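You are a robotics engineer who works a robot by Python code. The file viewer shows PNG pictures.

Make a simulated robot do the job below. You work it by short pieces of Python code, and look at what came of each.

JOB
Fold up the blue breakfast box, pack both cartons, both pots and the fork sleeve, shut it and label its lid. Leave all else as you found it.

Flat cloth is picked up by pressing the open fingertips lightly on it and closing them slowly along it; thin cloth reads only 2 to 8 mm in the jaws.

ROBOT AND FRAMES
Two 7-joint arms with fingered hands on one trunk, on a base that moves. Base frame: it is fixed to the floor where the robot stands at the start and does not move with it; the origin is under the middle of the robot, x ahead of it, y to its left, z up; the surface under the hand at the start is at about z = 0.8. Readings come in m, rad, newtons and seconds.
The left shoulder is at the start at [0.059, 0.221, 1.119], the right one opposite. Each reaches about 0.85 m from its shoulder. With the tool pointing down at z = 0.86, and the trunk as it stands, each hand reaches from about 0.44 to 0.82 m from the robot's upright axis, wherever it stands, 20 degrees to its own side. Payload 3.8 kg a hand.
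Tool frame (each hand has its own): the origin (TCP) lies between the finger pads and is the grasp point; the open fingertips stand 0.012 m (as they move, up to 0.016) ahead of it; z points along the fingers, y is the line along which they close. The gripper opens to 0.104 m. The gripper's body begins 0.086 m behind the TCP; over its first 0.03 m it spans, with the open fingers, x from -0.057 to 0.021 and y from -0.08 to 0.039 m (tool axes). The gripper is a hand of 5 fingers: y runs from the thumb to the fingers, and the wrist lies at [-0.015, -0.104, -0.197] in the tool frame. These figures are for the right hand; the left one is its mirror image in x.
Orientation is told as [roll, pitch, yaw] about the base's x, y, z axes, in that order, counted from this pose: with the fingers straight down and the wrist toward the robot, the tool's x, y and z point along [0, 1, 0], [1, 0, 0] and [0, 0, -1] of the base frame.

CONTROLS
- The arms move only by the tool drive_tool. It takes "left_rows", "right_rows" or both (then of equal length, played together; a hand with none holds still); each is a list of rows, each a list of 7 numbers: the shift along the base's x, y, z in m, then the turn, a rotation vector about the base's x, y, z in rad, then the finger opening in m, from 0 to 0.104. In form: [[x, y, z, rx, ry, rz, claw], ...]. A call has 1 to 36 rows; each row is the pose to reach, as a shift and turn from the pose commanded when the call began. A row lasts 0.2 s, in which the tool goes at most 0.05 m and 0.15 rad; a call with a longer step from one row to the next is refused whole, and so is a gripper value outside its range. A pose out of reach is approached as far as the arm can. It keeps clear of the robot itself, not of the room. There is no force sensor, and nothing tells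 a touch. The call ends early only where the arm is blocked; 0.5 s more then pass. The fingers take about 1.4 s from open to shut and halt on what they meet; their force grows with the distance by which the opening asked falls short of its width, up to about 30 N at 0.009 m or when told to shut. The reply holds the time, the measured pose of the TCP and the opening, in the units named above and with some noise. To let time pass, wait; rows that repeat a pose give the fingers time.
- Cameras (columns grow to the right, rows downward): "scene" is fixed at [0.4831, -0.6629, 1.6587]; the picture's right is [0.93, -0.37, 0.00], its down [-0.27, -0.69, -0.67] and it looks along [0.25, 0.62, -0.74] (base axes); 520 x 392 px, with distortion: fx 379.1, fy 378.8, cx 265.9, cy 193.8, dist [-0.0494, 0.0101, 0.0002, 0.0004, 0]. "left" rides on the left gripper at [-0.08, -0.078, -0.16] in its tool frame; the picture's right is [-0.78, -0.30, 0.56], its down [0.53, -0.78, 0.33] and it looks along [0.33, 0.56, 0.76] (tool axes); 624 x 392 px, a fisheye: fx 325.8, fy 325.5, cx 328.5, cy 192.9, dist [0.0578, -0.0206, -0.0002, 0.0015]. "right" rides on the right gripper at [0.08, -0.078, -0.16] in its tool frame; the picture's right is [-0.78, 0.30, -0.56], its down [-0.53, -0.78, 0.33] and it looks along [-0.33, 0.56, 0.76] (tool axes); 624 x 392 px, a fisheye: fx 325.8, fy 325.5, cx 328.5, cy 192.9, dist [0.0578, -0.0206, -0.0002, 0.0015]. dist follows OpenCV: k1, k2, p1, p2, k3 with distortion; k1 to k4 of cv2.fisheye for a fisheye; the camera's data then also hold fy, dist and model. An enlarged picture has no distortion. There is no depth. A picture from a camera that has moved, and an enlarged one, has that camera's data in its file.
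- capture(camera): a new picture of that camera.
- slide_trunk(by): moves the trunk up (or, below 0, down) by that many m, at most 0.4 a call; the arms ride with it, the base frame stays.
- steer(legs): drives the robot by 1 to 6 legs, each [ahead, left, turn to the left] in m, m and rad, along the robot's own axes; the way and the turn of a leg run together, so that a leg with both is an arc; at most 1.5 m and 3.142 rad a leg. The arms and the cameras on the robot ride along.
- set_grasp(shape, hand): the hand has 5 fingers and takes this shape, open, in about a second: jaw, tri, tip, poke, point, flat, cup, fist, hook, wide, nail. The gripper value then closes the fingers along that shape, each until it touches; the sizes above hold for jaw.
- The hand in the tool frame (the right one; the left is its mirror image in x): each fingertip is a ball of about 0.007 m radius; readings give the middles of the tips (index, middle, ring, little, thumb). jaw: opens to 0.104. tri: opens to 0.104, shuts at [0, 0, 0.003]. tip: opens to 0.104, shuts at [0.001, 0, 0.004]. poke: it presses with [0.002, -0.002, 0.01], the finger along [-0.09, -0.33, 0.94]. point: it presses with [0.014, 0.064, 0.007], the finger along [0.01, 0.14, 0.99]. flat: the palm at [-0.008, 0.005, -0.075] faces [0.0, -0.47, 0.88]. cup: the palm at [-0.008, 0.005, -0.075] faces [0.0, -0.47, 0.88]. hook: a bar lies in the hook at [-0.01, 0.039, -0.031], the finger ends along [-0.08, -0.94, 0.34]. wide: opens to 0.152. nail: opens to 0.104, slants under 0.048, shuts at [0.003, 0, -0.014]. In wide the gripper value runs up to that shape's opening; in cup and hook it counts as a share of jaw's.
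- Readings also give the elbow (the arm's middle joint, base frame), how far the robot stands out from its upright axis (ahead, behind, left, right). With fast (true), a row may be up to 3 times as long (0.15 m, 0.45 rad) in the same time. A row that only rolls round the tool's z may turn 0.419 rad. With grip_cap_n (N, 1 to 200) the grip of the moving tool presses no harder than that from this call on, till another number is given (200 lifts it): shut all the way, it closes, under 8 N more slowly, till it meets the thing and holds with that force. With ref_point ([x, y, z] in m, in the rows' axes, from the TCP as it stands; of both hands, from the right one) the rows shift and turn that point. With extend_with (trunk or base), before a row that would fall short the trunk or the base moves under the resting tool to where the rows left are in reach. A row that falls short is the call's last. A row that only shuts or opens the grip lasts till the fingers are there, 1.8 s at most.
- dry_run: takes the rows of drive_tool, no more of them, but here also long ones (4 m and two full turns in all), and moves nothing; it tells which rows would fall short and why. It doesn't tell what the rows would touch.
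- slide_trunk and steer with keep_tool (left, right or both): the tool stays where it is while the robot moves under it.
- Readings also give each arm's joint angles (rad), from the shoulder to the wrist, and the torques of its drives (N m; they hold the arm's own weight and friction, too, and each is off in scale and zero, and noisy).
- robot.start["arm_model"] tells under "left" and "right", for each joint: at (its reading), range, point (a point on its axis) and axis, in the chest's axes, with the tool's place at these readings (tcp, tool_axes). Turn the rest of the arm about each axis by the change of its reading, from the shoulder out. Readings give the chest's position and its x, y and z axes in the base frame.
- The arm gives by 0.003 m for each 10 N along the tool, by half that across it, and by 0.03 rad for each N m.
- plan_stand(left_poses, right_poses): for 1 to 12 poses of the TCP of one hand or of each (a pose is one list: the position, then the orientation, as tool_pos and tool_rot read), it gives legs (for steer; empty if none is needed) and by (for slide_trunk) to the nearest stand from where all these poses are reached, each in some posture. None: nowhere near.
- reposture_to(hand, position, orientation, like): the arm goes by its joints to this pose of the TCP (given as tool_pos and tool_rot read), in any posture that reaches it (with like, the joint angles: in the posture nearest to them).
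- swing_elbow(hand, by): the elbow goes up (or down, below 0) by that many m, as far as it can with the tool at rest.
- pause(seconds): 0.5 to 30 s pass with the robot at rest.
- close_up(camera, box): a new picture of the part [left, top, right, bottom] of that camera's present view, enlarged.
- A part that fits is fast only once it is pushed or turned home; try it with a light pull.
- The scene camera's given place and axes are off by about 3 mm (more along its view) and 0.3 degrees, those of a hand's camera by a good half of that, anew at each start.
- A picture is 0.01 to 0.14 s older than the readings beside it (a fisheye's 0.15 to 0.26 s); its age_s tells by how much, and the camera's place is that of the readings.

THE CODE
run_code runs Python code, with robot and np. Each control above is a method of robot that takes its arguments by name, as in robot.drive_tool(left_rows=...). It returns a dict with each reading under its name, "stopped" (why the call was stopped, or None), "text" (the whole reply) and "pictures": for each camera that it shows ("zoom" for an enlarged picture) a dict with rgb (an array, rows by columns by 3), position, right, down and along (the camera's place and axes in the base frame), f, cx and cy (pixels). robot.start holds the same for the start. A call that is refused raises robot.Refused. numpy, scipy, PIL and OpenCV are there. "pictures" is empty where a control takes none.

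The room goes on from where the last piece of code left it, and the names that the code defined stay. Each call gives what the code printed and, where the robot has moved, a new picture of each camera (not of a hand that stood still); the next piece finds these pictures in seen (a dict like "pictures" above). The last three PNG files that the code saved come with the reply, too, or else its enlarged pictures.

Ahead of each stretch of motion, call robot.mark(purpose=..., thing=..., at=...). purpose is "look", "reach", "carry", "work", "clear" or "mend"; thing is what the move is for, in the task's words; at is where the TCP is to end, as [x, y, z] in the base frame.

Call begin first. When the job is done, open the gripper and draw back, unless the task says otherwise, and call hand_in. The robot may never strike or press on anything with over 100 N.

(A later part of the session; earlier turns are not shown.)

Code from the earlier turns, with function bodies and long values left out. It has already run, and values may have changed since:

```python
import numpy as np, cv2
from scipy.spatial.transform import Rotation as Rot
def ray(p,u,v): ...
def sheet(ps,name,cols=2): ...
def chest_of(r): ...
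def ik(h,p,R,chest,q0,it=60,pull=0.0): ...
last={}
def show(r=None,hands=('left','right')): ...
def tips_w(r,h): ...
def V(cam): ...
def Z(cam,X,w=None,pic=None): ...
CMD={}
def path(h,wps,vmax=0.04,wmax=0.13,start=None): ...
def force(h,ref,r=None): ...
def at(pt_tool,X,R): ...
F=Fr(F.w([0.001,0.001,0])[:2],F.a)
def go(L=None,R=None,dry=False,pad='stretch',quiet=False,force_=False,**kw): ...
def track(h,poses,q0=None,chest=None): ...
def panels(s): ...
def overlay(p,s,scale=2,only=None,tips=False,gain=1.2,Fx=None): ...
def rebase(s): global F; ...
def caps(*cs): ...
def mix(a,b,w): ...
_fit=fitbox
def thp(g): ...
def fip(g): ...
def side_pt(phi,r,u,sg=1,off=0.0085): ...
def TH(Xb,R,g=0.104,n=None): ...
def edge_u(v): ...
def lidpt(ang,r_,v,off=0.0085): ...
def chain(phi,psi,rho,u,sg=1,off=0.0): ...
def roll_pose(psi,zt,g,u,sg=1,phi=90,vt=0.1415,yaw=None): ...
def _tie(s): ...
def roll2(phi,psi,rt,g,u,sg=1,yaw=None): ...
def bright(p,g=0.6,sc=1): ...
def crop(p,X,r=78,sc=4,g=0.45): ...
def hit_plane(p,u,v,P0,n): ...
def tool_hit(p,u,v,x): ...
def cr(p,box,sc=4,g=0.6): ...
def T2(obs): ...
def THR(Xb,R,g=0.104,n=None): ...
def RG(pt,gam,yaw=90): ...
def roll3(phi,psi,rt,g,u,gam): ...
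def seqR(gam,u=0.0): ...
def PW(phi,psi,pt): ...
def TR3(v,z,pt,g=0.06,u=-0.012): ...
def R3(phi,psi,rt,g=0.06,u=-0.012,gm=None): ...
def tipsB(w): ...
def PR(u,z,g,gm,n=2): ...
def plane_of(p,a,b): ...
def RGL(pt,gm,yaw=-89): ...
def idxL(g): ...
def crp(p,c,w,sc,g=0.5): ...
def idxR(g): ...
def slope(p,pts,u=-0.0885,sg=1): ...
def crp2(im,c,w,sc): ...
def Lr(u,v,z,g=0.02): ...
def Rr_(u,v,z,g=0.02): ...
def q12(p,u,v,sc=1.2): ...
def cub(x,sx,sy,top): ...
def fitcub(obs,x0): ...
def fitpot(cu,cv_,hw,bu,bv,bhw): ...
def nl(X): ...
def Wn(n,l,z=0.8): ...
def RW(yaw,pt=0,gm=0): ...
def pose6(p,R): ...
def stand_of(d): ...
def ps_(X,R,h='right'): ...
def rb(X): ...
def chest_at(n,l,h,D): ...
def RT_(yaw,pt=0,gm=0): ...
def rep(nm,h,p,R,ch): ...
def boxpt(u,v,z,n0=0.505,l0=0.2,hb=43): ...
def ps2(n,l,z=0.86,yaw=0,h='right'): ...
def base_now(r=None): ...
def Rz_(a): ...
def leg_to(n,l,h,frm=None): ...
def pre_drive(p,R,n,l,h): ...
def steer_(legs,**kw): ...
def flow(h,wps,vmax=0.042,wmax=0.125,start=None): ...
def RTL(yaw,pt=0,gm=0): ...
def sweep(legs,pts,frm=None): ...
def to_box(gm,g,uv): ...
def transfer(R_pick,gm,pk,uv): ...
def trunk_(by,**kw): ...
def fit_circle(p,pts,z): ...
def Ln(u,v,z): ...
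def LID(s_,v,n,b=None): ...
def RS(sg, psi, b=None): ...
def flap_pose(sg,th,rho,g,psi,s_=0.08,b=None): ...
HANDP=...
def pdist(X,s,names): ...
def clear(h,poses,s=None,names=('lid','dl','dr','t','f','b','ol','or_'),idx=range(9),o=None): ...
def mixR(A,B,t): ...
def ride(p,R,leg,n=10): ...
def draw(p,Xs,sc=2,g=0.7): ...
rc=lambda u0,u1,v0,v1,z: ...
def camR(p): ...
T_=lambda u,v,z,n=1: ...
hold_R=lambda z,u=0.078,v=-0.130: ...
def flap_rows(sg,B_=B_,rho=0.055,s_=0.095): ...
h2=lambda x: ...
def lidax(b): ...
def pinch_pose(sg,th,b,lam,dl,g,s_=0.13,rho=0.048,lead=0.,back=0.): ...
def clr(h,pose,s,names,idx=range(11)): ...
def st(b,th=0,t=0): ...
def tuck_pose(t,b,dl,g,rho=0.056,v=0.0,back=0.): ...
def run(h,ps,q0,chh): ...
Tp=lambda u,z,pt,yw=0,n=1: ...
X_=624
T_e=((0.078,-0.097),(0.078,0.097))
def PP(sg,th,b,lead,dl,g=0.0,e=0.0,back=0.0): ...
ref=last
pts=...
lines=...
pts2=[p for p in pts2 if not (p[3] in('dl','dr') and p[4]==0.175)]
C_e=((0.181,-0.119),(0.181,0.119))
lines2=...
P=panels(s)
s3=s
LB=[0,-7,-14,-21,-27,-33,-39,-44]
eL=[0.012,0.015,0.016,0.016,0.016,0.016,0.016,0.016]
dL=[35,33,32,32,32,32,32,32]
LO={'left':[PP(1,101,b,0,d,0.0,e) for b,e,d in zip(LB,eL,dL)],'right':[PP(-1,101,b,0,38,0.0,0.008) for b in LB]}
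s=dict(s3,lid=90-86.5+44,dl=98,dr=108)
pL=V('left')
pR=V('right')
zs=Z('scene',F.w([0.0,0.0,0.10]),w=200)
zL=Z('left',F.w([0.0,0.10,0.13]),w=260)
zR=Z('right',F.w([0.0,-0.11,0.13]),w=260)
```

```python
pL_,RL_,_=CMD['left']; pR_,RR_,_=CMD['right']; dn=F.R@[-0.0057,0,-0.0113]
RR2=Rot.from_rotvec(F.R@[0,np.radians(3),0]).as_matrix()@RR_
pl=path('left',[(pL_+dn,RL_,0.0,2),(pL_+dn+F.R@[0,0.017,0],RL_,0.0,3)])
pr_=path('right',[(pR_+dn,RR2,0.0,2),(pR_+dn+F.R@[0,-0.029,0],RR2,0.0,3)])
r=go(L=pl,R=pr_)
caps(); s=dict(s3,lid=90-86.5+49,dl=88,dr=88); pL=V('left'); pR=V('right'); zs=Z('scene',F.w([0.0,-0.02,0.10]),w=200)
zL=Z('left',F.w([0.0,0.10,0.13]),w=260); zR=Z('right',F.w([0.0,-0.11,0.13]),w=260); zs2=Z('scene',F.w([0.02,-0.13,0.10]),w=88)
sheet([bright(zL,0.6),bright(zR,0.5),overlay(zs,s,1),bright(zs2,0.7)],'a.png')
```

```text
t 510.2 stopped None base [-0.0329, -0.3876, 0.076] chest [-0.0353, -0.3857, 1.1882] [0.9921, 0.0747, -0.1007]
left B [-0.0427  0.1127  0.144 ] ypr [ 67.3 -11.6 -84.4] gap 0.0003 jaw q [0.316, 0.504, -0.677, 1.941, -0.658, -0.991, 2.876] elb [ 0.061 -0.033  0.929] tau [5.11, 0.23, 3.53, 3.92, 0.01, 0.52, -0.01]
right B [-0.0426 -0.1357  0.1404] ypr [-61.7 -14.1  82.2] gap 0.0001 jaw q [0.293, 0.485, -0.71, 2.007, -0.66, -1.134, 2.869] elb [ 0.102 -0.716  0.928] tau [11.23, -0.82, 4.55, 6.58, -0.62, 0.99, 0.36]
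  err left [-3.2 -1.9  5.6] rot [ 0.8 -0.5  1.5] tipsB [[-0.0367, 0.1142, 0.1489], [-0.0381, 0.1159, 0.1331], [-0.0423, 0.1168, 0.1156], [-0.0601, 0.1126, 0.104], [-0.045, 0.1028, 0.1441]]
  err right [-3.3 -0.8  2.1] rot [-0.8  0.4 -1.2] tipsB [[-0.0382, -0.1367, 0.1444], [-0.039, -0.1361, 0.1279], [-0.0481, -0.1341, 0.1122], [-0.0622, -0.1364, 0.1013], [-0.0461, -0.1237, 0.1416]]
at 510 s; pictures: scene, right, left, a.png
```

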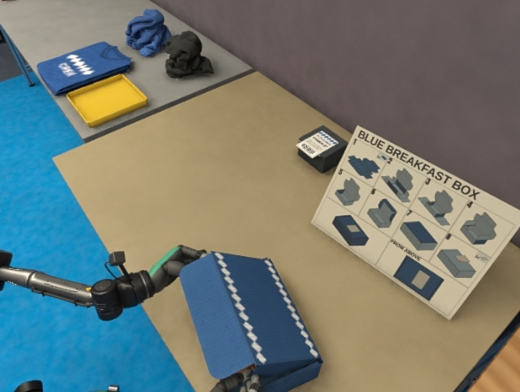

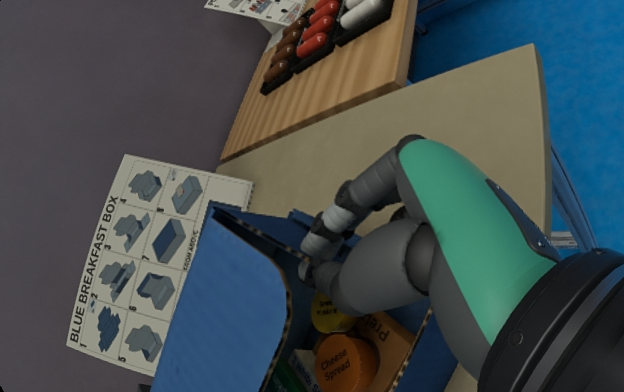

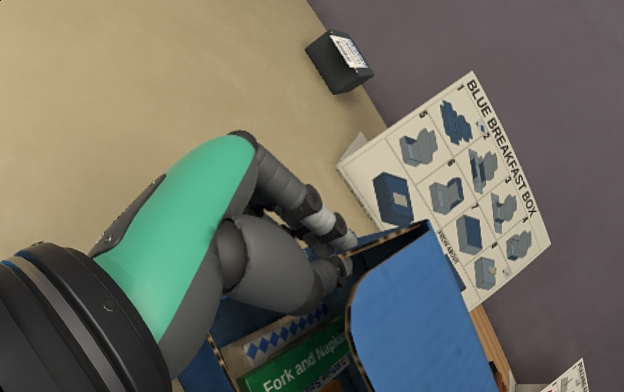

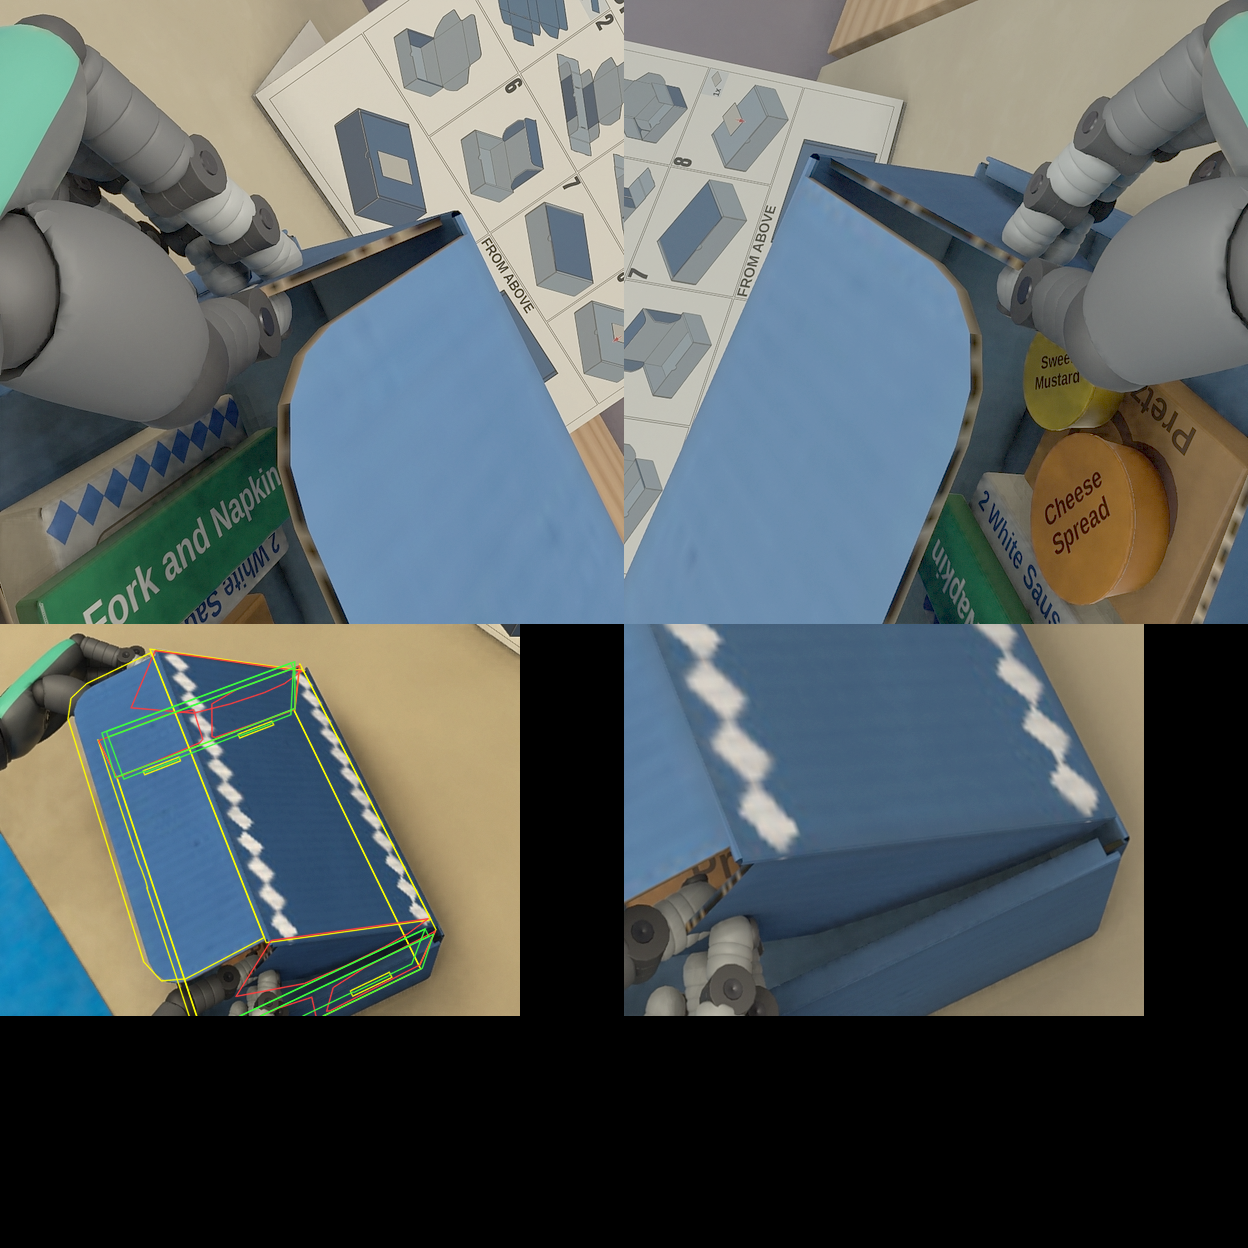

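```python
pts=[(zL,456,214,'lid',0.18,0.1225),(zR,815-X_,157,'lid',0.18,-0.1225),(zR,990-X_,160,'sr',0,0.089),(zs2,745-X_,863-X_,'lid',0.18,-0.1225),(zs2,1127-X_,840-X_,'b',0.084,-0.1305),(zs2,1094-X_,936-X_,'or_',0,0.093),(zs,151,652-X_,'lid',0.18,0.1225),(zs,302,666-X_,'b',0.084,0.1305)]
lines=[(zL,615,500,'lid')+C_e,(zR,630-X_,530,'lid')+C_e,(zL,335,612,'t')+T_e,(zR,893-X_,612,'t')+T_e,(zs,100,820-X_,'t')+T_e,(zL,280,286,'dl',(0.175,0),(0.148,0.075)),(zR,1015-X_,263,'dr',(0.175,0),(0.148,-0.075))]
s=_fit(dict(s3,lid=52,dl=88,dr=98),['du','dv','yaw','lid','dr','dl','t'],pts,lines)
P=panels(s); print([round(float(np.linalg.norm(np.cross(F.w((P[k][0]@[a,b,0,1])[:3])-p['position'],ray(p,u,v)))*1000),1) for p,u,v,k,a,b in pts])
sheet([overlay(zL,s,1),overlay(zR,s,1),overlay(zs,s,1),overlay(zs2,s,1)],'a.png'); s4=s
print('alpha',180-s['b']-s['lid'])
```

```text
{'du': np.float64(-0.0006), 'dv': np.float64(-0.0171), 'yaw': np.float64(2.5), 'lid': np.float64(52.0), 'dr': np.float64(97.9), 'dl': np.float64(81.7), 't': np.float64(54.4)} rms mm 1.68
[5.4, 1.7, 2.7, 1.8, 2.6, 4.3, 2.4, 1.4]
alpha 41.52507184926753
at 510 s; pictures: a.png
```

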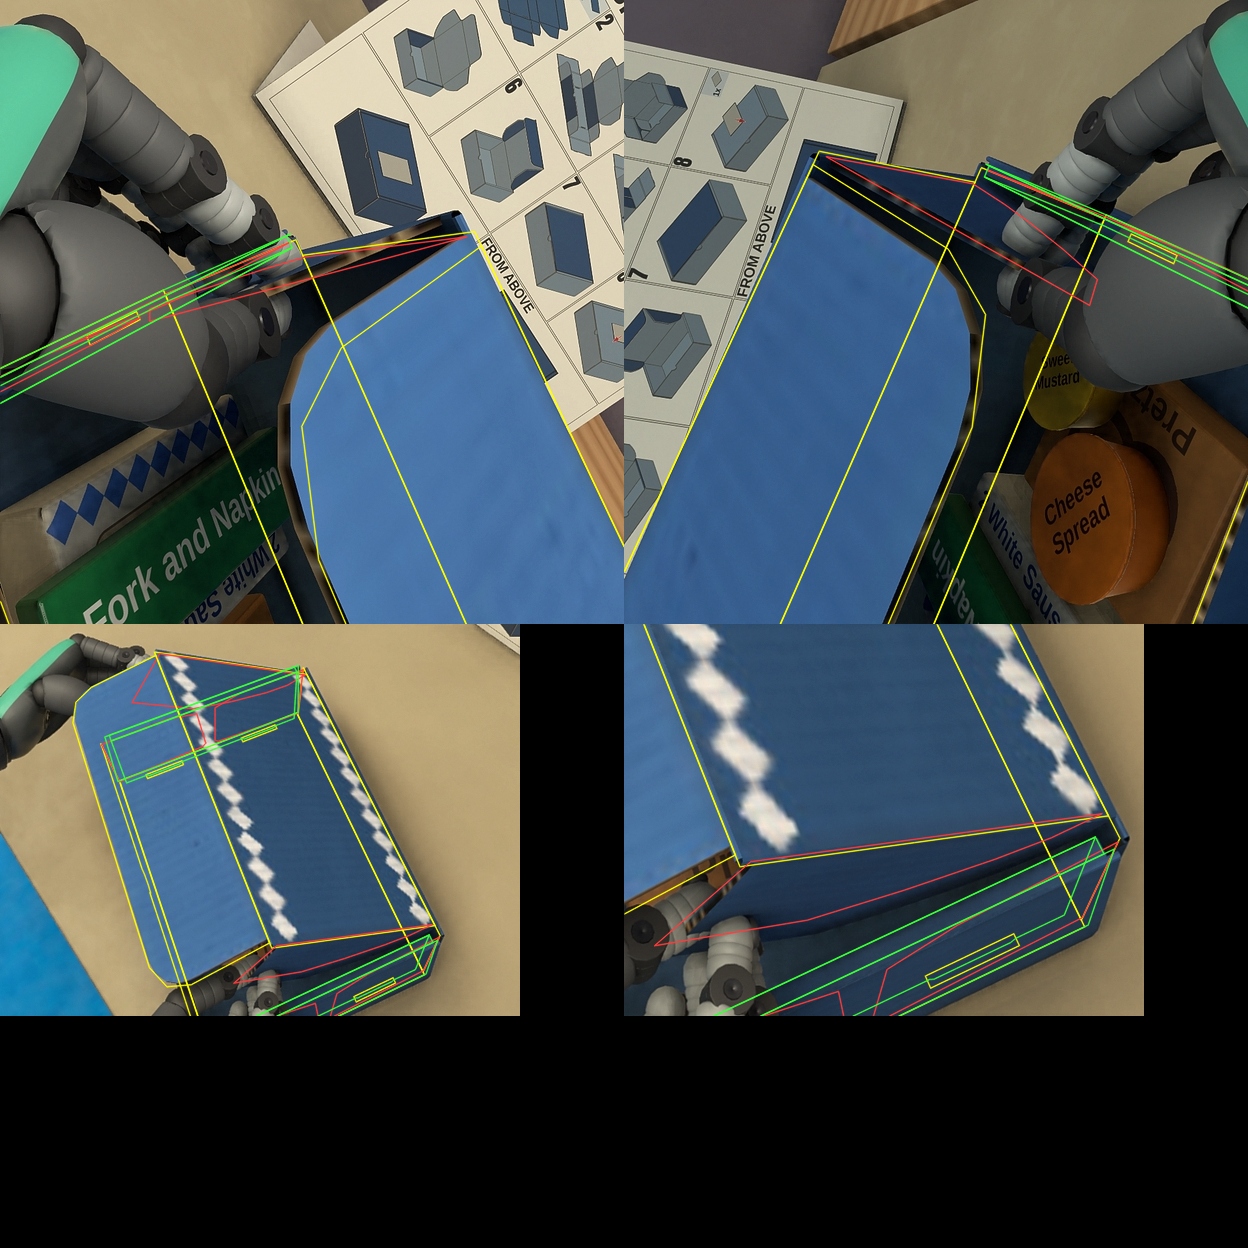

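```python
BS=rebase(s4); ch=chest_of(last); show()
THT=np.array([0.0003,-0.058,0.0028])
def sa(al,t,dl=87,dr=90): return dict(BS,lid=180-BS['b']-al,t=t,dl=dl,dr=dr)
def TT(al,t,pt,rho=0.048,off=0.,v=0.02,du=0.,yaw=10,gm=-6):
    a=np.radians(al); d=np.radians(t-al)
    X=np.array([0.0966-0.18*np.cos(a)+du,v,0.085+0.18*np.sin(a)])+rho*np.array([-np.cos(d),0,-np.sin(d)])+(0.0082+off)*np.array([-np.sin(d),0,np.cos(d)])
    R=RG(pt,gm,yaw); return (at(THT,F.w(X),R),R,0.104)
TQ=[(41.5,54,-3),(37,60,0),(33,66,4),(31,78,9),(30,90,14),(29,104,19),(24,104,20),(20,102,20)]
pR_,RR_,_=CMD['right']
Rout=path('right',[(pR_,RR_,0.03,1),(pR_-0.035*RR_[:,2],RR_,0.036,1)])
tp=TT(41.5,54,-3,off=0.02)
Rgo=flow('right',[(pR_-0.07*RR_[:,2]+F.R@[0,-0.015,0.012],mixR(RR_,tp[1],0.1),0.05),(F.w([-0.10,-0.185,0.215]),mixR(RR_,tp[1],0.45),0.08),(F.w([-0.06,-0.10,0.255]),mixR(RR_,tp[1],0.8),0.104),(tp[0]+[0,0,0.012],tp[1],0.104),TT(41.5,54,-3,off=0.0)],start=Rout[-1])
Rw=[TT(*q) for q in TQ[1:]]
m,em,o=track('right',Rout+Rgo+Rw); print(len(Rgo),round(m,2),round(em,4),[round(float(x[0][3]),2) for x in o[-9:]]); print(clear('right',Rout+Rgo,names=('t','lid','dr','f','or_')))
for q,x in zip(TQ[1:],Rw): print(q,F.b(x[0]).round(3),clear('right',[x],s=sa(*q[:2]),names=('lid',),idx=[0,1]),clear('right',[x],s=sa(*q[:2]),names=('f',),idx=[6]),clr('right',x,sa(*q[:2]),('t','lid'),idx=[7,8]))
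IDXL=np.array([-0.006,0.0585,0.002])
for pt in (5,12,18):
    RLh=RGL(pt,-25,-28); pLh=at(IDXL,F.w([0.107,0.095,0.062]),RLh)
    q,e,P=ik('left',pLh,RLh,ch,[1.0,0.5,-0.6,1.0,1.0,-1.0,0.3],pull=0.3)
    x=(pLh,RLh,0.104); cam_=pLh+RLh@np.array([-0.08,-0.078,-0.16])
    print(pt,q.round(2),round(e,4),'thumb',F.b(pLh+RLh@THT).round(3),'cam',F.b(cam_).round(3),[clr('left',x,sa(31,70),('ol','b','lid','t'),idx=[i]) for i in range(9)])
print([F.b(Rw[4][0]+Rw[4][1]@p).round(3).tolist() for p in HANDP[[0,3,5,7]]])
```

```text
t 510.2 stopped None base [-0.0329, -0.3876, 0.076] chest [-0.0353, -0.3857, 1.1882] [0.9921, 0.0747, -0.1007]
left B [-0.0364  0.1315  0.144 ] ypr [ 64.8 -11.6 -84.4] gap 0.0003 jaw q [0.316, 0.504, -0.677, 1.941, -0.658, -0.991, 2.876] elb [ 0.061 -0.033  0.929] tau [5.11, 0.23, 3.53, 3.92, 0.01, 0.52, -0.01]
right B [-0.047  -0.1166  0.1404] ypr [-64.2 -14.1  82.2] gap 0.0001 jaw q [0.293, 0.485, -0.71, 2.007, -0.66, -1.134, 2.869] elb [ 0.102 -0.716  0.928] tau [11.23, -0.82, 4.55, 6.58, -0.62, 0.99, 0.36]
19 0.13 0.0 [1.49, 1.47, 1.56, 1.64, 1.7, 1.73, 1.75, 1.75, 1.75]
1(1) 17(1) 27(6) 29(6) 29(6) 32(6) 36(6) 41(6) 46(6) 51(6) 55(6) 54(6) 52(6) 50(0) 50(0) 54(6) 54(6) 50(6) 44(6) 35(6) 2(6)
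(37, 60, 0) [-0.037  0.029  0.185] 24(0) 92(6) (34, 7)
(33, 66, 4) [-0.042  0.029  0.171] 21(0) 73(6) (32, 7)
(31, 78, 9) [-0.04   0.029  0.16 ] 21(0) 57(6) (29, 7)
(30, 90, 14) [-0.036  0.029  0.154] 24(0) 47(6) (24, 7)
(29, 104, 19) [-0.028  0.029  0.15 ] 29(0) 39(6) (19, 7)
(24, 104, 20) [-0.031  0.029  0.135] 24(0) 23(6) (16, 7)
(20, 102, 20) [-0.034  0.029  0.123] 18(0) 11(6) (15, 7)
5 [ 1.14  0.25 -0.6   0.59  1.37 -1.06 -0.53] 0.0 thumb [0.007 0.154 0.048] cam [-0.026  0.167  0.228] [(5, 0), (23, 1), (33, 2), (39, 3), (21, 4), (73, 5), (14, 6), (25, 7), (34, 8)]
12 [ 1.04  0.28 -0.54  0.69  1.43 -0.98 -0.62] 0.0 thumb [0.01  0.153 0.034] cam [-0.043  0.176  0.208] [(5, 0), (24, 1), (33, 2), (38, 3), (18, 4), (71, 5), (13, 6), (26, 7), (32, 8)]
18 [ 0.97  0.29 -0.48  0.73  1.5  -0.92 -0.74] 0.0 thumb [0.013 0.151 0.023] cam [-0.056  0.183  0.189] [(5, 0), (25, 1), (34, 2), (37, 3), (15, 4), (70, 5), (12, 6), (26, 7), (29, 8)]
[[0.027, 0.045, 0.166], [0.007, 0.041, 0.227], [-0.11, 0.015, 0.238], [-0.165, 0.068, 0.282]]
at 510 s; pictures: none, as the robot has not moved
```

```python
Rgo=flow('right',[(pR_-0.07*RR_[:,2]+F.R@[0,-0.015,0.012],mixR(RR_,tp[1],0.1),0.05),(F.w([-0.10,-0.185,0.215]),mixR(RR_,tp[1],0.45),0.08),(F.w([-0.06,-0.10,0.255]),mixR(RR_,tp[1],0.8),0.104),(tp[0]+[0,0,0.012],tp[1],0.104),TT(41.5,54,-3,off=0.008)+(1,),TT(41,60,-2)+(1,)],start=Rout[-1])
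robot.mark(purpose='reach',thing='tuck flap of the lid',at=Rgo[-1][0].tolist())
r=go(R=Rout+Rgo)
caps(); s=sa(41,60); pL=V('left'); pR=V('right'); zs=Z('scene',F.w([0.0,0.0,0.10]),w=200)
sheet([overlay(pL,s,1),overlay(pR,s,1),overlay(zs,s,1),bright(zs,0.7)],'a.png')
```

```text
t 517.0 stopped None base [-0.0329, -0.3875, 0.076] chest [-0.0346, -0.3849, 1.1883] [0.992, 0.0749, -0.1013]
right B [-0.032  0.03   0.196] ypr [ 9.9 -1.9  6. ] gap 0.0966 jaw q [1.292, 0.288, -1.049, 1.508, 0.737, -1.464, 0.897] elb [ 0.298 -0.639  1.092] tau [18.78, -0.8, 7.25, 2.93, -0.31, 0.52, -0.04]
  err right [-2.   0.5  0.1] rot [ 0.  -0.1 -0.1] tipsB [[0.0237, 0.0467, 0.1922], [0.0274, 0.0294, 0.1888], [0.0317, 0.0132, 0.1913], [0.0294, -0.0032, 0.2072], [-0.0911, 0.0201, 0.197]]
at 520 s; pictures: scene, right, a.png
```

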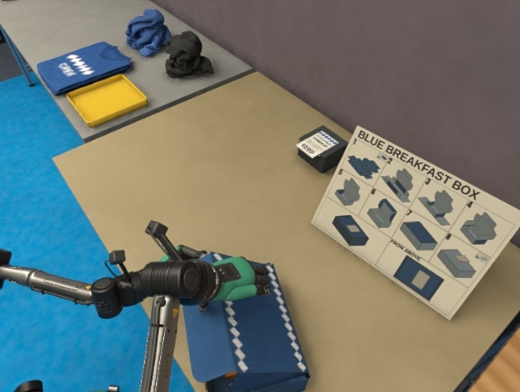

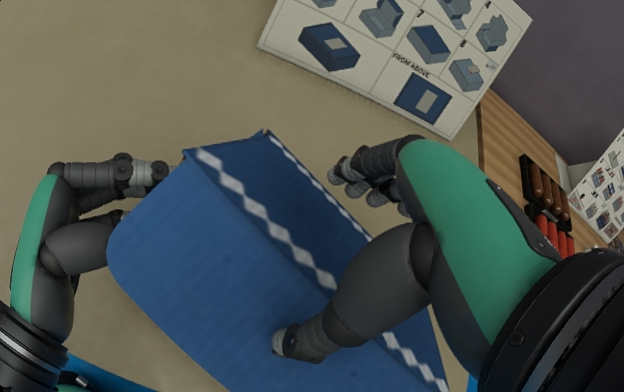

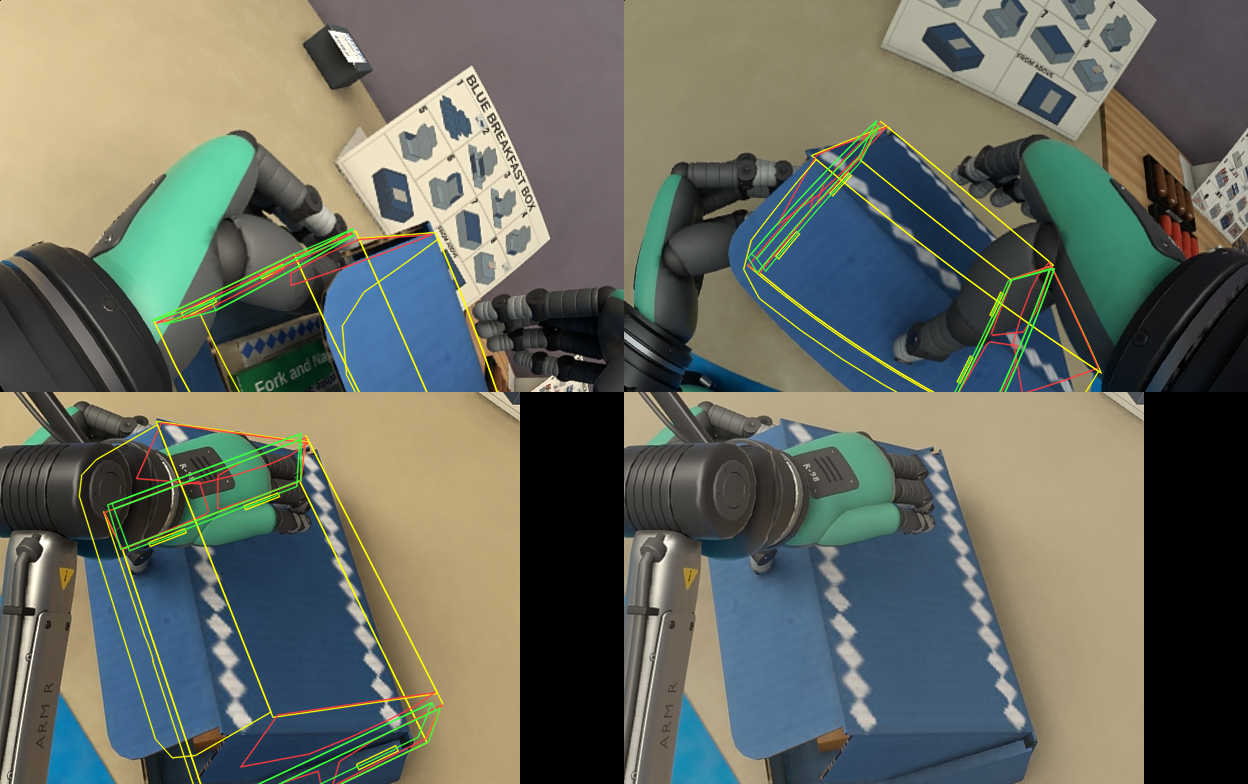

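```python
zs2=Z('scene',F.w([-0.03,-0.14,0.10]),w=130); zR=Z('right',F.w([0.0,0.10,0.13]),w=260); zL=Z('left',F.w([0.0,0.10,0.13]),w=260)
sheet([bright(zL,0.6),bright(zR,0.5),bright(zs,0.7),bright(zs2,0.7)],'a.png')
```

```text
at 523 s; pictures: a.png
```

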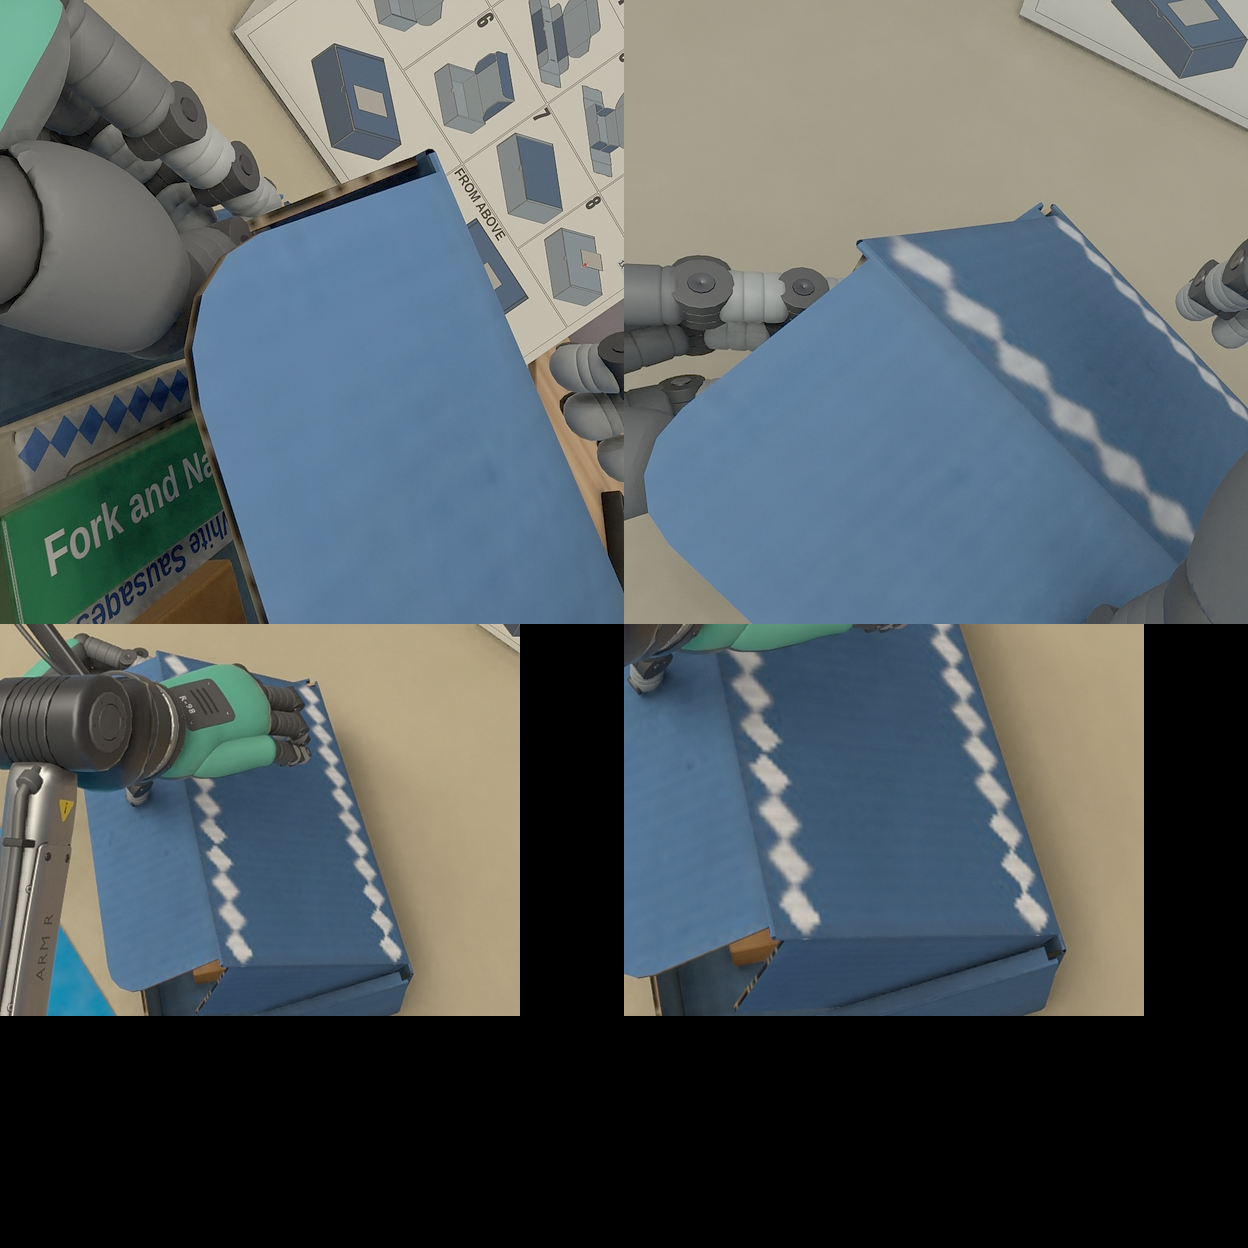

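```python
pts=[(zL,430,152,'lid',0.18,0.1235),(zR,860-X_,243,'lid',0.18,0.1235),(zR,1052-X_,206,'b',0.084,0.1305),(zs2,778-X_,938-X_,'lid',0.18,-0.1235),(zs2,1063-X_,947-X_,'b',0.084,-0.1305),(zs2,1048-X_,1007-X_,'or_',0,0.093),(zs2,735-X_,1008-X_,'dr',0.148,-0.075),(zs,160,653-X_,'lid',0.18,0.1235),(zs,315,682-X_,'b',0.084,0.1305)]
lines=[(zL,618,600,'lid')+C_e,(zL,257,612,'t')+T_e,(zR,730-X_,602,'t')+T_e,(zs,96,880-X_,'t')+T_e,(zL,260,221,'dl',(0.175,0),(0.148,0.075)),(zs2,657-X_,1000-X_,'f',(0.0822,-0.13),(0.0822,0.13))]
s=_fit(dict(sa(41,56),yaw=-8,du=-0.015,dv=-0.005),['du','dv','yaw','lid','dr','dl','t'],pts,lines)
P=panels(s); print([round(float(np.linalg.norm(np.cross(F.w((P[k][0]@[a,b,0,1])[:3])-p['position'],ray(p,u,v)))*1000),1) for p,u,v,k,a,b in pts])
sheet([overlay(zL,s,1),overlay(zR,s,1),overlay(zs,s,1),overlay(zs2,s,1)],'a.png'); s5=s
print('alpha',180-s['b']-s['lid'],[nl(F.w((P['base'][0]@[a,b,0,1])[:3])).round(3) for a,b in P['base'][1]])
print([(np.linalg.inv(P['t'][0])@np.r_[F.b(x),1])[:3].round(4).tolist() for x in tips_w(last,'right')[[4]]])
```

```text
{'du': np.float64(-0.0146), 'dv': np.float64(-0.0021), 'yaw': np.float64(-8.1), 'lid': np.float64(53.4), 'dr': np.float64(87.5), 'dl': np.float64(83.0), 't': np.float64(61.7)} rms mm 1.36
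[4.3, 1.0, 2.5, 1.7, 0.4, 2.8, 1.1, 3.7, 1.4]
alpha 40.11892282283213 [array([ 0.305, -0.581]), array([ 0.474, -0.652]), array([ 0.577, -0.407]), array([ 0.409, -0.336])]
[[0.0367, 0.0112, -0.0102]]
at 523 s; pictures: a.png
```

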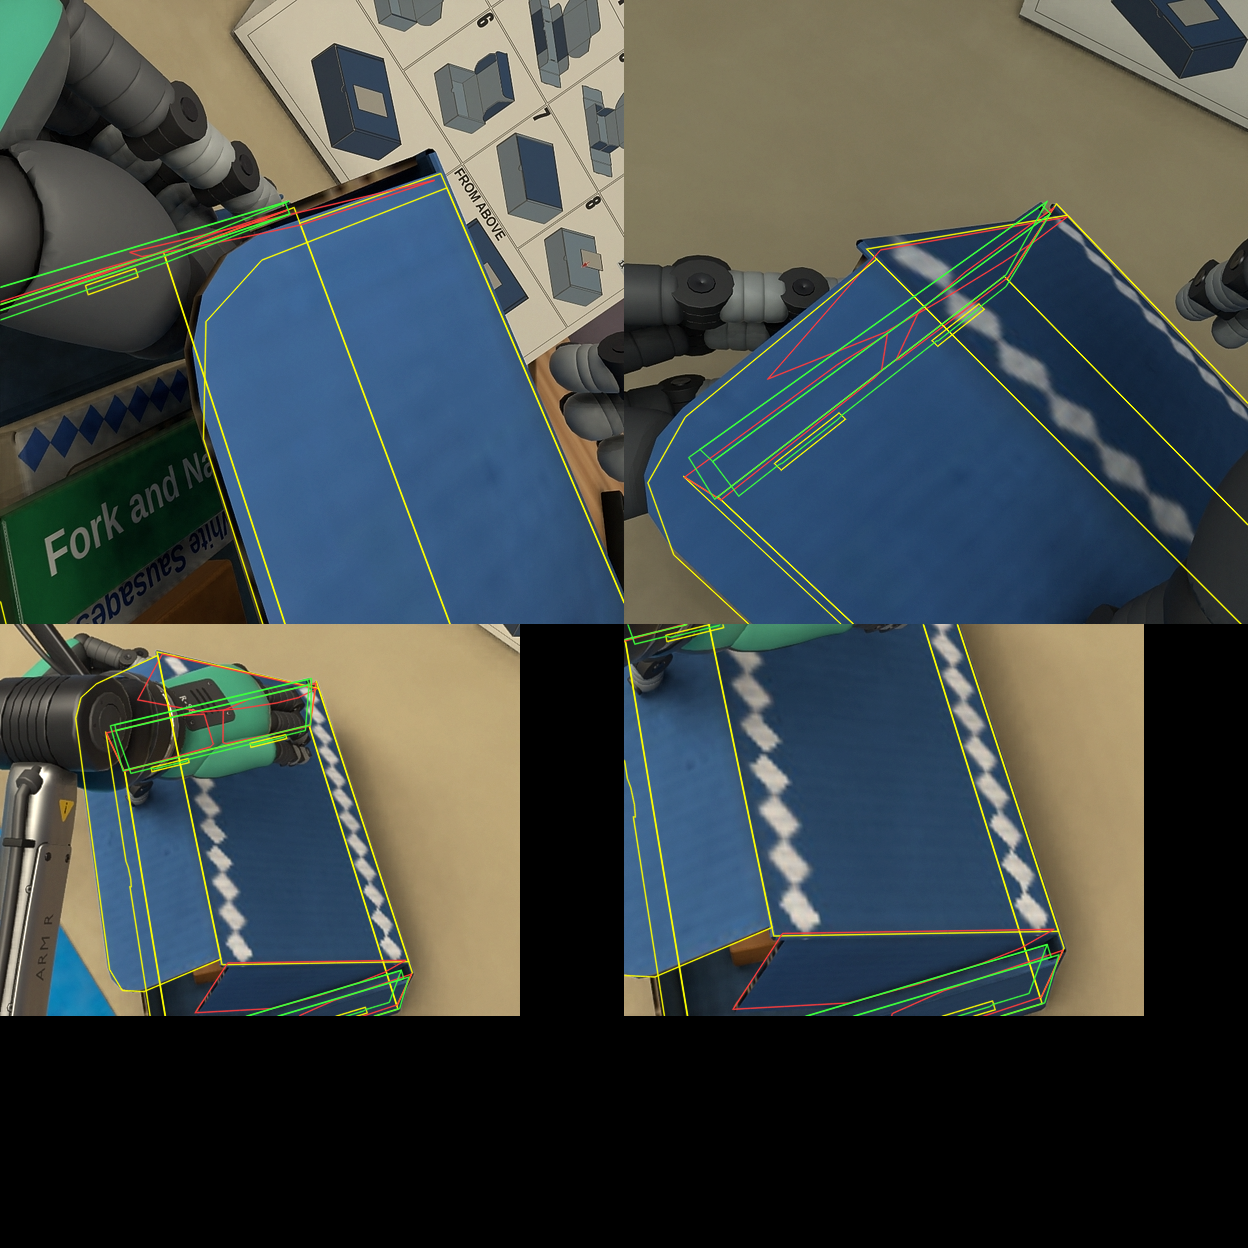

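```python
BS=rebase(s5); ch=chest_of(last); show()
pL_,RL_,_=CMD['left']
for yw,pt,gm in ((-28,12,-25),(-26,18,-22),(-24,15,-15),(-24,22,-15)):
    RLh=RGL(pt,gm,yw); pLh=at(IDXL,F.w([0.109,0.098,0.066]),RLh)
    q,e,P=ik('left',pLh,RLh,ch,[1.0,0.5,-0.6,1.0,1.0,-1.0,0.3],pull=0.3)
    x=(pLh,RLh,0.104); cam_=pLh+RLh@np.array([-0.08,-0.078,-0.16])
    print(yw,pt,gm,q.round(2),round(e,4),'thumb',F.b(pLh+RLh@THT).round(3),'cam',F.b(cam_).round(3),[clr('left',x,sa(31,70),('ol','b','lid','t'),idx=[i])[0] for i in range(10)])
x=TT(30,90,14,rho=0.052,yaw=18,v=0.015); print([F.b(x[0]+x[1]@p).round(3).tolist() for p in HANDP[[0,3,5,7]]])
```

```text
t 517.0 stopped None base [-0.0329, -0.3875, 0.076] chest [-0.0346, -0.3849, 1.1883] [0.992, 0.0749, -0.1013]
left B [-0.038   0.1283  0.1411] ypr [ 71.7 -11.8 -84.5] gap 0.0003 jaw q [0.312, 0.517, -0.672, 1.943, -0.642, -0.965, 2.876] elb [ 0.057 -0.027  0.933] tau [5.56, 0.36, 3.44, 4.53, -0.2, 0.41, -0.13]
right B [-0.0217  0.0294  0.196 ] ypr [18.1 -1.9  6. ] gap 0.0966 jaw q [1.292, 0.288, -1.049, 1.508, 0.737, -1.464, 0.897] elb [ 0.298 -0.639  1.092] tau [18.78, -0.8, 7.25, 2.93, -0.31, 0.52, -0.04]
-28 12 -25 [ 1.25  0.15 -0.51  0.26  1.49 -1.09 -0.93] 0.0044 thumb [0.012 0.156 0.038] cam [-0.041  0.179  0.212] [7, 26, 35, 41, 22, 75, 16, 29, 36, 40]
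-26 18 -22 [ 1.05  0.24 -0.5   0.61  1.51 -0.98 -0.86] 0.0 thumb [0.013 0.151 0.027] cam [-0.061  0.172  0.193] [7, 26, 34, 38, 19, 71, 11, 24, 28, 24]
-24 15 -15 [ 0.98  0.33 -0.62  0.89  1.34 -0.88 -0.58] 0.0 thumb [0.009 0.149 0.034] cam [-0.065  0.143  0.2  ] [7, 23, 31, 34, 20, 64, 9, 16, 23, 3]
-24 22 -15 [ 0.9   0.33 -0.56  0.91  1.44 -0.79 -0.73] 0.0 thumb [0.014 0.147 0.02 ] cam [-0.079  0.149  0.178] [7, 24, 31, 33, 16, 63, 7, 17, 17, 5]
[[0.014, 0.055, 0.163], [0.0, 0.05, 0.224], [-0.111, 0.009, 0.246], [-0.169, 0.055, 0.294]]
at 523 s; pictures: none, as the robot has not moved
```

```python
def T2_(al,t,pt,rho,du=0.,off=0.): return TT(al,t,pt,rho=rho,yaw=16,v=0.014,du=du,off=off)
RLh=RGL(17,-23,-26); HK=lambda u,v,z:(at(IDXL,F.w([u,v,z]),RLh),RLh,0.104)
Lout=path('left',[(pL_,RL_,0.026,1),(pL_-0.04*RL_[:,2]+F.R@[0,0.004,0],RL_,0.03,1)])
Lgo=flow('left',[(pL_-0.07*RL_[:,2]+F.R@[0,0.03,0.005],mixR(RL_,RLh,0.12),0.045),(F.w([-0.05,0.235,0.16]),mixR(RL_,RLh,0.5),0.08),(F.w([0.035,0.205,0.13]),mixR(RL_,RLh,0.85),0.104),HK(0.124,0.122,0.105),HK(0.118,0.103,0.066)+(2,)],start=Lout[-1])
m,em,o=track('left',Lout+Lgo); print(len(Lgo),round(m,2),round(em,4),o[-1][0].round(2))
for s_ in (sa(40,62),sa(33,68)): print([clr('left',x,s_,('t','lid','ol','b','f','dl')) for x in Lout+Lgo])
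pc,Rc,_=CMD['right']
seat=[T2_(40,56,-2,0.056),T2_(40,61,-1,0.056)]
print(F.b(pc+Rc@THT).round(4),[F.b(x[0]+x[1]@THT).round(4) for x in seat])
n=len(Lout+Lgo)
Rlow=[seat[-1]]*5+path('right',[T2_(37,63,1,0.056)+(3,),T2_(33,67,4,0.055)+(4,)],start=seat[-1]); Rlow+= [Rlow[-1]]*(n-len(Rlow))
go(L=[CMD['left']]*2+Lout+Lgo,R=seat+Rlow,dry=True)
```

```text
18 0.16 0.0005 [ 1.38  0.25 -1.75  0.31 -0.29  0.87  2.02]
[(3, 8), (-1, 6), (15, 6), (32, 6), (43, 6), (53, 6), (62, 6), (70, 6), (78, 6), (82, 6), (85, 6), (86, 6), (86, 6), (85, 6), (82, 6), (77, 6), (65, 0), (40, 0), (26, 0), (21, 0), (16, 0)]
[(-7, 7), (-7, 7), (8, 7), (19, 6), (34, 6), (45, 6), (54, 6), (63, 6), (72, 6), (80, 6), (86, 6), (87, 6), (87, 6), (86, 6), (82, 6), (77, 6), (67, 0), (40, 0), (26, 0), (21, 0), (16, 0)]
[-0.0751  0.0116  0.1952] [array([-0.0974,  0.014 ,  0.1931]), array([-0.0965,  0.014 ,  0.1883])]
dry 23 rows: every row is in reach
at 525 s; pictures: scene
```

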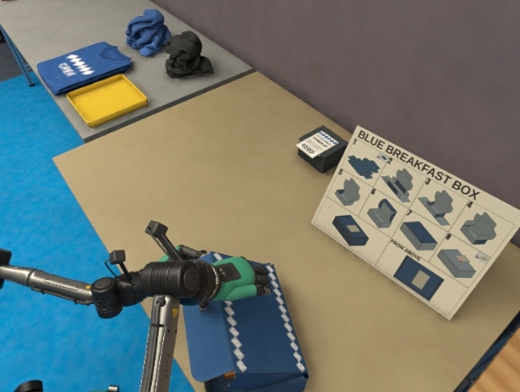

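```python
for nm,Rm in (('a',PP(1,60,-15,0,22)[1]),('b',PP(1,50,-5,0,20)[1]),('c',PP(1,50,-25,0,25)[1])):
    Lgo=flow('left',[(pL_-0.07*RL_[:,2]+F.R@[0,0.03,0.005],mixR(RL_,Rm,0.15),0.045),(F.w([-0.05,0.235,0.17]),Rm,0.07),(F.w([0.035,0.205,0.135]),mixR(Rm,RLh,0.7),0.104),HK(0.124,0.122,0.105),HK(0.118,0.103,0.066)+(2,)],start=Lout[-1],wmax=0.135)
    m,em,o=track('left',Lout+Lgo); print(nm,len(Lgo),round(m,2),round(em,4),o[-1][0].round(2),[round(float(x[0][5]),1) for x in o])
    print([clr('left',x,sa(36,65),('t','lid','ol','b','f','dl'))[0] for x in Lout+Lgo])
    camsL=[x[0]+x[1]@np.array([-0.08,-0.078,-0.16]) for x in Lgo]; cR=seat[-1][0]+seat[-1][1]@np.array([0.08,-0.078,-0.16]); print(round(min(np.linalg.norm(c-cR) for c in camsL),3))
```

```text
a 19 0.16 0.0002 [ 1.2   0.17 -0.54  0.31  1.6  -1.   -1.  ] [-0.9, -0.8, -0.8, -0.7, -0.8, -0.8, -0.8, -0.9, -0.9, -0.9, -0.9, -0.8, -0.8, -0.8, -0.8, -0.8, -0.9, -1.0, -1.0, -1.0, -1.0, -1.0]
[-8, -9, 4, 31, 43, 53, 62, 70, 75, 78, 78, 78, 77, 77, 77, 76, 72, 56, 37, 26, 21, 16]
0.174
b 19 0.16 0.0003 [ 1.2   0.17 -0.51  0.31  1.58 -1.   -1.  ] [-0.9, -0.8, -0.8, -0.8, -0.8, -0.8, -0.8, -0.9, -0.9, -1.0, -1.1, -1.1, -1.0, -1.0, -0.9, -0.9, -1.0, -1.0, -1.0, -1.1, -1.0, -1.0]
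[-8, -9, 4, 31, 43, 52, 60, 68, 74, 79, 82, 84, 83, 82, 81, 80, 78, 61, 38, 26, 21, 16]
0.176
c 18 0.16 0.0006 [ 1.21  0.18 -0.62  0.31  1.69 -0.99 -1.  ] [-0.9, -0.8, -0.8, -0.7, -0.7, -0.6, -0.6, -0.6, -0.5, -0.5, -0.5, -0.5, -0.6, -0.7, -0.7, -0.8, -0.9, -1.0, -1.0, -1.0, -1.0]
[-8, -9, 4, 32, 44, 53, 62, 70, 77, 82, 86, 85, 84, 83, 82, 78, 64, 38, 26, 21, 16]
0.191
at 525 s; pictures: none, as the robot has not moved
```

```python
Rm=PP(1,60,-15,0,22)[1]; RLh=RGL(18,-22,-25)
Lgo=flow('left',[(pL_-0.07*RL_[:,2]+F.R@[0,0.03,0.005],mixR(RL_,Rm,0.15),0.045),(F.w([-0.05,0.235,0.17]),Rm,0.07),(F.w([0.035,0.205,0.135]),mixR(Rm,RLh,0.7),0.104),HK(0.121,0.122,0.105),HK(0.117,0.103,0.066)+(2,)],start=Lout[-1],wmax=0.135)
n=len(Lout+Lgo)
Rlow=[seat[-1]]*5+path('right',[T2_(37,63,1,0.056)+(3,),T2_(33,67,4,0.055)+(4,)],start=seat[-1]); Rlow+= [Rlow[-1]]*(n-len(Rlow))
robot.mark(purpose='reach',thing='tuck flap (right thumb) and back of the box (left hand)',at=Lgo[-1][0].tolist())
k=n-3
r=go(L=[tuple(CMD['left'])]*2+(Lout+Lgo)[:k],R=seat+Rlow[:k])
caps(); s=sa(33,67); pL=V('left'); pR=V('right'); zs=Z('scene',F.w([0.02,0.0,0.10]),w=200)
sheet([overlay(pL,s,1),overlay(pR,s,1),overlay(zs,s,1),bright(zs,0.7)],'a.png')
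```

```text
t 531.9 stopped None base [-0.0329, -0.3875, 0.076] chest [-0.0331, -0.3851, 1.1891] [0.992, 0.0751, -0.1016]
left B [0.0659 0.165  0.1053] ypr [-18.3  17.2 -25.3] gap 0.0985 jaw q [1.1, 0.435, -0.726, 0.812, 1.674, -0.908, -0.578] elb [ 0.22  -0.037  1.058] tau [12.33, 0.85, 4.67, 4.25, 0.45, 0.55, -0.16]
right B [-0.0498  0.0292  0.1668] ypr [15.8  4.1  6.1] gap 0.0937 jaw q [1.199, 0.363, -1.126, 1.714, 0.569, -1.431, 1.079] elb [ 0.285 -0.661  1.071] tau [15.62, -1.3, 6.58, 2.83, -0.15, 0.19, -0.11]
  err left [-0.9 -1.4  2.2] rot [ 0.2 -0.  -0.1] tipsB [[0.116, 0.141, 0.1228], [0.124, 0.1542, 0.1143], [0.1306, 0.1705, 0.1109], [0.1294, 0.1937, 0.1194], [0.0121, 0.1818, 0.0859]]
  err right [-0.8 -0.1  0.9] rot [ 0.1 -0.1 -0.2] tipsB [[0.0025, 0.0508, 0.1685], [0.0098, 0.0348, 0.1657], [0.0154, 0.019, 0.1684], [0.0151, 0.0013, 0.1854], [-0.1046, 0.0149, 0.1602]]
at 534 s; pictures: scene, right, left, a.png
```

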